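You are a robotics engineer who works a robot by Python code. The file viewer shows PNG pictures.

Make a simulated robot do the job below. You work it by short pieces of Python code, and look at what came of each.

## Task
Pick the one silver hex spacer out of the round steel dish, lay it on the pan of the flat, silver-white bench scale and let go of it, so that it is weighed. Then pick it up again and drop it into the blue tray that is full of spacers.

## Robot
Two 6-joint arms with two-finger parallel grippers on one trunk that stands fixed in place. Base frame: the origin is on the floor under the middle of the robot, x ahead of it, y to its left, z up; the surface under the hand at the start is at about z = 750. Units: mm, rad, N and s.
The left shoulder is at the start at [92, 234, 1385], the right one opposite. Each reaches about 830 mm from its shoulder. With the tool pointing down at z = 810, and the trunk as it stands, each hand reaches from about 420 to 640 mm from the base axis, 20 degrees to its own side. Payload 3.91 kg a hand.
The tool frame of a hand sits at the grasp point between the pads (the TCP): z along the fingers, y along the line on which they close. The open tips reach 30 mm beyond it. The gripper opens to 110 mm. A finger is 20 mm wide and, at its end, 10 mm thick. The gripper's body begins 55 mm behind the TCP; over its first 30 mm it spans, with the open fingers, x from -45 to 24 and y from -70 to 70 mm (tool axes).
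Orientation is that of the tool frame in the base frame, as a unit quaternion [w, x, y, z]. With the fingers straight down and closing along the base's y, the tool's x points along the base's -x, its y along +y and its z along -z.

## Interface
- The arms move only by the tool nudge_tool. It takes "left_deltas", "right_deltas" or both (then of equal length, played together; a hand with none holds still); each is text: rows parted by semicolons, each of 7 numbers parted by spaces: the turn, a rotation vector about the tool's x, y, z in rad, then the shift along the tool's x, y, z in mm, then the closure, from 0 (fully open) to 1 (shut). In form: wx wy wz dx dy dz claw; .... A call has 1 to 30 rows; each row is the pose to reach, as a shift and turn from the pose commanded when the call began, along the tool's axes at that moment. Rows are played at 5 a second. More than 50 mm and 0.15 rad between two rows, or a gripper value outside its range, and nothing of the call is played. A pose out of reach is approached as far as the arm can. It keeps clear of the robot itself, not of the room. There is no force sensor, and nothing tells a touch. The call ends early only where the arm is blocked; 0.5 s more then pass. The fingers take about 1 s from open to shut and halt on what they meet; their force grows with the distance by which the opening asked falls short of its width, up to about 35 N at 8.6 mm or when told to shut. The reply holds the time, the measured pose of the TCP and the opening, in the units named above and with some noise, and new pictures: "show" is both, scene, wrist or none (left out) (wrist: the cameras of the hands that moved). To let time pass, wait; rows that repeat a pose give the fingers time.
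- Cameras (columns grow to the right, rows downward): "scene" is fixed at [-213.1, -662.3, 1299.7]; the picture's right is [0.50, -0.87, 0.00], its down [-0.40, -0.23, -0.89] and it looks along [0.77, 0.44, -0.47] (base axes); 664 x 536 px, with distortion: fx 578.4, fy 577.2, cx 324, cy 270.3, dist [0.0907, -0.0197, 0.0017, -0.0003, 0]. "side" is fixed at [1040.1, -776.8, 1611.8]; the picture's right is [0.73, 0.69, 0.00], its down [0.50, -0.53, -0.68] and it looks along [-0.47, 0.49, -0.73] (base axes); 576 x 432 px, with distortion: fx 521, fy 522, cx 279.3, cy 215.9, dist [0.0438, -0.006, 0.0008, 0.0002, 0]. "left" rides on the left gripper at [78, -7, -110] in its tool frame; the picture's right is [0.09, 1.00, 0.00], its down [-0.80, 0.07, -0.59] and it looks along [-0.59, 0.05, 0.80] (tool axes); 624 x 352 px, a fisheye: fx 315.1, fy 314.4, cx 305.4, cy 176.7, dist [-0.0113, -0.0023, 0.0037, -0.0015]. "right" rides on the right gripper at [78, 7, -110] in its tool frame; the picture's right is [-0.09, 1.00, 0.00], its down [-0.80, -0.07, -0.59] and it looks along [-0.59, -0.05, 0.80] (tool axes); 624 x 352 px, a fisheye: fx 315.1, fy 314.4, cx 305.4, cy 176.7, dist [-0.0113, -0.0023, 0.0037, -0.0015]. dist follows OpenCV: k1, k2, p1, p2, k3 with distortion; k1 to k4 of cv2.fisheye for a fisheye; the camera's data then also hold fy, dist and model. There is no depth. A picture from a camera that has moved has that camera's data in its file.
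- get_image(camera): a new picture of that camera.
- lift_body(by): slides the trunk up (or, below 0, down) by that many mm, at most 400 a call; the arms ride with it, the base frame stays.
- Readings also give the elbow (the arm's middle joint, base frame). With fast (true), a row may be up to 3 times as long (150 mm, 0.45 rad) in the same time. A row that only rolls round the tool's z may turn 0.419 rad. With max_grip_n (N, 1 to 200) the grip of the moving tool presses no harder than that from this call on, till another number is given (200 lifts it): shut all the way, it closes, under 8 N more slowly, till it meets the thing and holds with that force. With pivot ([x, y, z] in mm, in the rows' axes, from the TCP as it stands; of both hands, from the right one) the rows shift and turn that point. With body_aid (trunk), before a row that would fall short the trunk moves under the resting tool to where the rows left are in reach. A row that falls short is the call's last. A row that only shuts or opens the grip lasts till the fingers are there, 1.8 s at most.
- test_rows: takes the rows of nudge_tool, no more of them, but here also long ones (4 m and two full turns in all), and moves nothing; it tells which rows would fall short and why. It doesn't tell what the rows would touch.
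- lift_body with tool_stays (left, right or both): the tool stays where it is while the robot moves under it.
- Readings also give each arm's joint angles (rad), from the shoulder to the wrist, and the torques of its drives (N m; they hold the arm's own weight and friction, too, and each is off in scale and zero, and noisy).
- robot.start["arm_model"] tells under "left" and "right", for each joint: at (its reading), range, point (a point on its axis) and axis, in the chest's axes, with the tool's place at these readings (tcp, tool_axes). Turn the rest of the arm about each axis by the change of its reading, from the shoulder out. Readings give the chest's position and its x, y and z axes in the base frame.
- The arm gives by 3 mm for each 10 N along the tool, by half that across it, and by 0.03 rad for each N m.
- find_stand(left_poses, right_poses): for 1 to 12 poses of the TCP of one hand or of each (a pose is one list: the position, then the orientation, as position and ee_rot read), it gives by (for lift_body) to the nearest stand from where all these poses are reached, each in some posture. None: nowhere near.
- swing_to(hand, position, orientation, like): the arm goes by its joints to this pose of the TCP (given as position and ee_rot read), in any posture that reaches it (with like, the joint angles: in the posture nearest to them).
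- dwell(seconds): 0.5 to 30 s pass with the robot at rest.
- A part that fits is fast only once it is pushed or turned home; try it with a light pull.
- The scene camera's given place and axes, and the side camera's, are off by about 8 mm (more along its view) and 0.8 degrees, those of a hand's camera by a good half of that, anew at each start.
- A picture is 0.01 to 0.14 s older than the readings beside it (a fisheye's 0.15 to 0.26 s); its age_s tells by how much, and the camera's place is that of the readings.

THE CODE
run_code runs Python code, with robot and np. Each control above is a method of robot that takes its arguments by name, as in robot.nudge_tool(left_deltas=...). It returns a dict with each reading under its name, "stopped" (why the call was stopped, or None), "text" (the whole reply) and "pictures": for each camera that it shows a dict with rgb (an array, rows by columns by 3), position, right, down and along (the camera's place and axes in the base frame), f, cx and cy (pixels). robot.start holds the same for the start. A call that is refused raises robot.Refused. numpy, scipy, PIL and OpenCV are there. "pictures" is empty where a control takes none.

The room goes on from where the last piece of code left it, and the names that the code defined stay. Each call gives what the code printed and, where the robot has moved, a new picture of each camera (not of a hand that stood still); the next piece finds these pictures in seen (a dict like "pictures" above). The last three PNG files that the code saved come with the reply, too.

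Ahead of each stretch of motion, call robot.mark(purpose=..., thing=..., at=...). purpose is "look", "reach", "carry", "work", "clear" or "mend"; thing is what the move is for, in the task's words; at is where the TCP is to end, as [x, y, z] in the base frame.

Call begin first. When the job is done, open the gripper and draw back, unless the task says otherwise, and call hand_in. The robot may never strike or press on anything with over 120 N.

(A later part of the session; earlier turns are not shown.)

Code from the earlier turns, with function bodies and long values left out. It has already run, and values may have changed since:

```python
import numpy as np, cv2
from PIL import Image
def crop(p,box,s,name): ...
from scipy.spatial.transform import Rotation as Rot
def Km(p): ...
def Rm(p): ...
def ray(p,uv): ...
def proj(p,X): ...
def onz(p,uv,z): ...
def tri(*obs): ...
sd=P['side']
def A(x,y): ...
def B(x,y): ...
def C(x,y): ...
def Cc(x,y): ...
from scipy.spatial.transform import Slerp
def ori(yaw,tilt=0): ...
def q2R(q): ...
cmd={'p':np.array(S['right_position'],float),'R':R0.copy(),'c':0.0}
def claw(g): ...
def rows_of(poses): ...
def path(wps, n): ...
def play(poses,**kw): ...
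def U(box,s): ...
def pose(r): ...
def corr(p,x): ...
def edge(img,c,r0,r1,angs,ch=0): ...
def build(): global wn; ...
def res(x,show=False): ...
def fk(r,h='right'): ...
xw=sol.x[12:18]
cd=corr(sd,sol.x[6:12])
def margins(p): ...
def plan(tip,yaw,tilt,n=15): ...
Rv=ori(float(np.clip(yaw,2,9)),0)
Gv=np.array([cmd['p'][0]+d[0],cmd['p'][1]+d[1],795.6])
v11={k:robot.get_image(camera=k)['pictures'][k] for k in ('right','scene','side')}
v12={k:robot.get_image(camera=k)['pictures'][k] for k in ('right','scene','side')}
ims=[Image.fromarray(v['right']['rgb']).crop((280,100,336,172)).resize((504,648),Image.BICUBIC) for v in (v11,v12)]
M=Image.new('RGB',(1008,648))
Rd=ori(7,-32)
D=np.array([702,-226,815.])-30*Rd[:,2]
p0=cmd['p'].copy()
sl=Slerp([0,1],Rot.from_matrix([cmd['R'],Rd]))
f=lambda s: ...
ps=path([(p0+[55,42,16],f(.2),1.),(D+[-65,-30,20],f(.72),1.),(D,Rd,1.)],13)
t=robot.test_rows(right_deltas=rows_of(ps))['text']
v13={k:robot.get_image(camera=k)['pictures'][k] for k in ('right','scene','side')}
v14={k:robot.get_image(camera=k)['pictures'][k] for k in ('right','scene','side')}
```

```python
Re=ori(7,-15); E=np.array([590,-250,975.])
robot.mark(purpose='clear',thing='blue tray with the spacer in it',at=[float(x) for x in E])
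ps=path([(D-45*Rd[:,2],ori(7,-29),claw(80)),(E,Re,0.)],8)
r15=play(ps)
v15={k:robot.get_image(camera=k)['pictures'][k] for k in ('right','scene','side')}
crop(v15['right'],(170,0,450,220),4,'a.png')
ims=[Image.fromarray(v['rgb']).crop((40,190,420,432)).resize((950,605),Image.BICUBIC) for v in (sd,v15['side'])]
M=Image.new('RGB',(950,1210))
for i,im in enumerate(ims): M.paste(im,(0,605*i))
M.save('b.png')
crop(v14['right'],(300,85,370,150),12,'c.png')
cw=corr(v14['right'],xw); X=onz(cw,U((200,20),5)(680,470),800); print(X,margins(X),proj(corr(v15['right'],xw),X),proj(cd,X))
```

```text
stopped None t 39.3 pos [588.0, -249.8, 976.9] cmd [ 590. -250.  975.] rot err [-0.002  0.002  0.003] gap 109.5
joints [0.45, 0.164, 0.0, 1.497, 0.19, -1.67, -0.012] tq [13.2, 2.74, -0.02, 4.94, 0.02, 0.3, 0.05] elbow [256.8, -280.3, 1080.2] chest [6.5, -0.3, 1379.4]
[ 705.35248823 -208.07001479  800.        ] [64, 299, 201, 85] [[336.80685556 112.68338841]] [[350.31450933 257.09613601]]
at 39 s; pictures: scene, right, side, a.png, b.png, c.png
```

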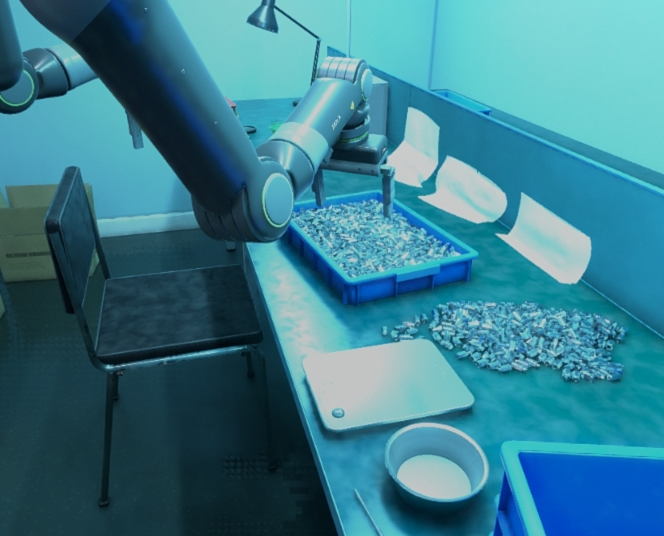

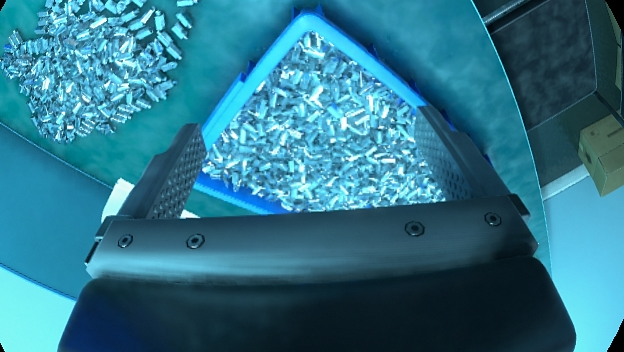

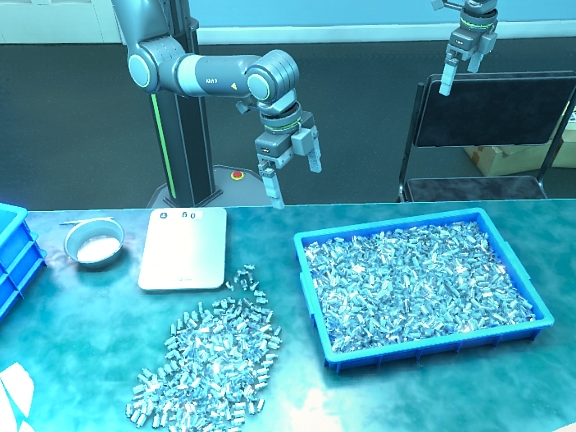

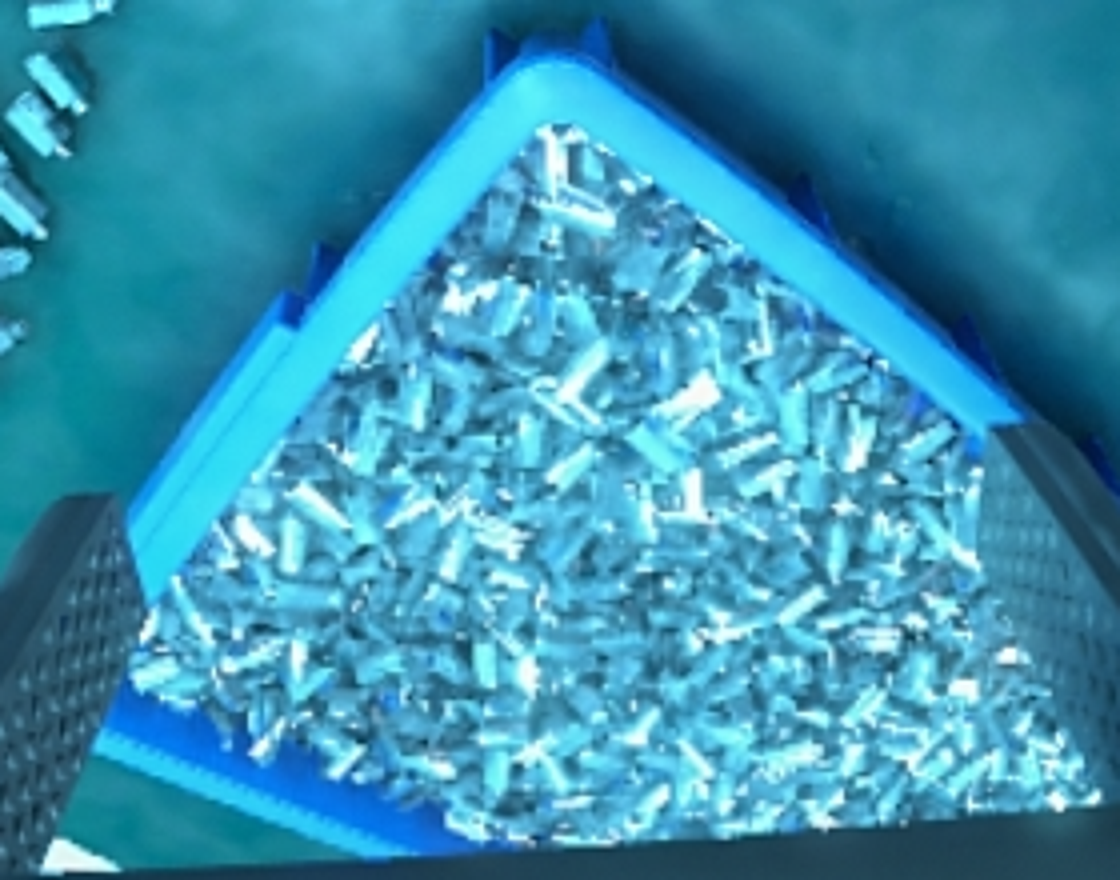

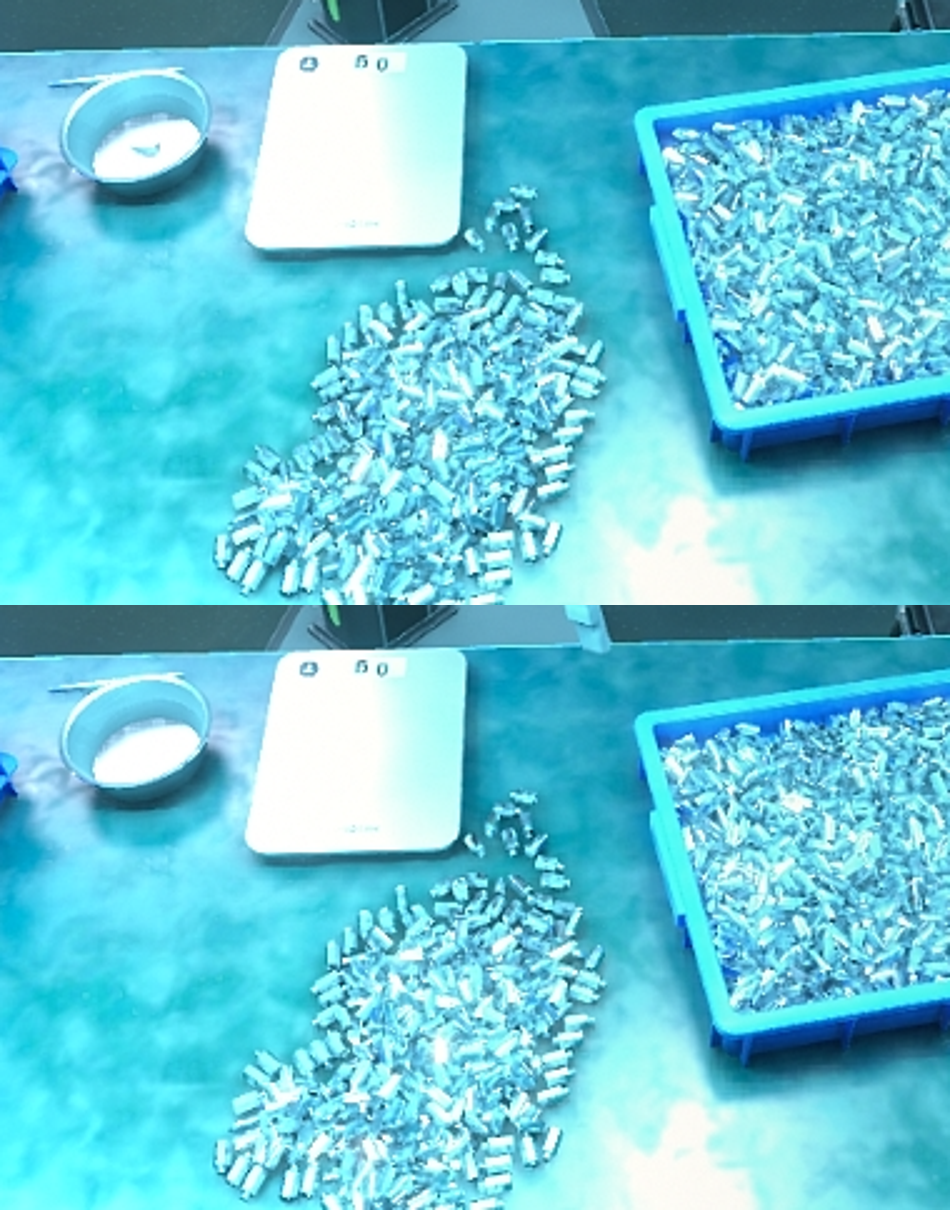

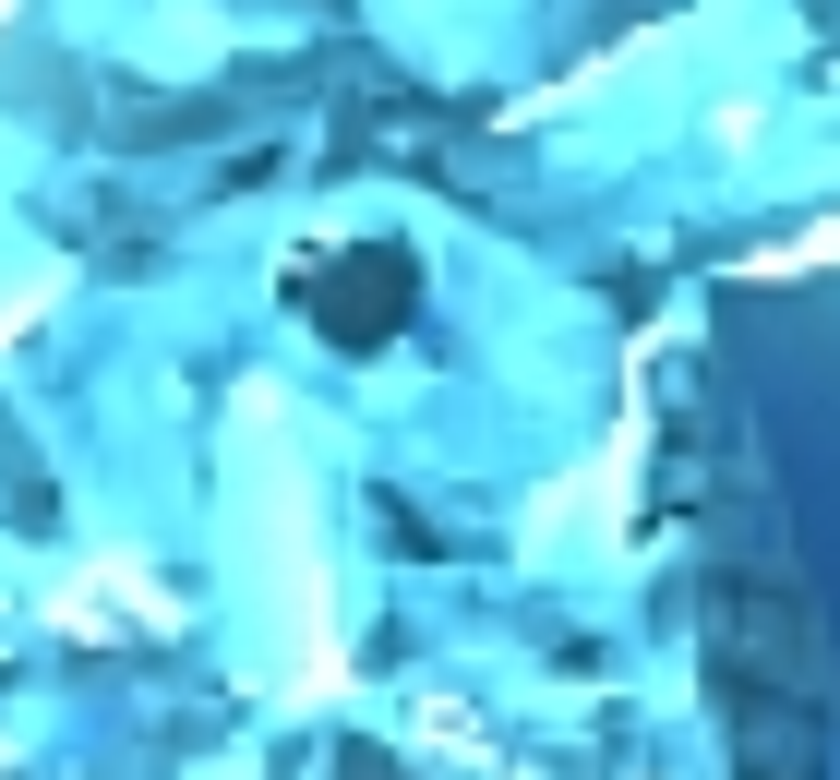

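Request:
hand_in()

```text
Handed in.
```

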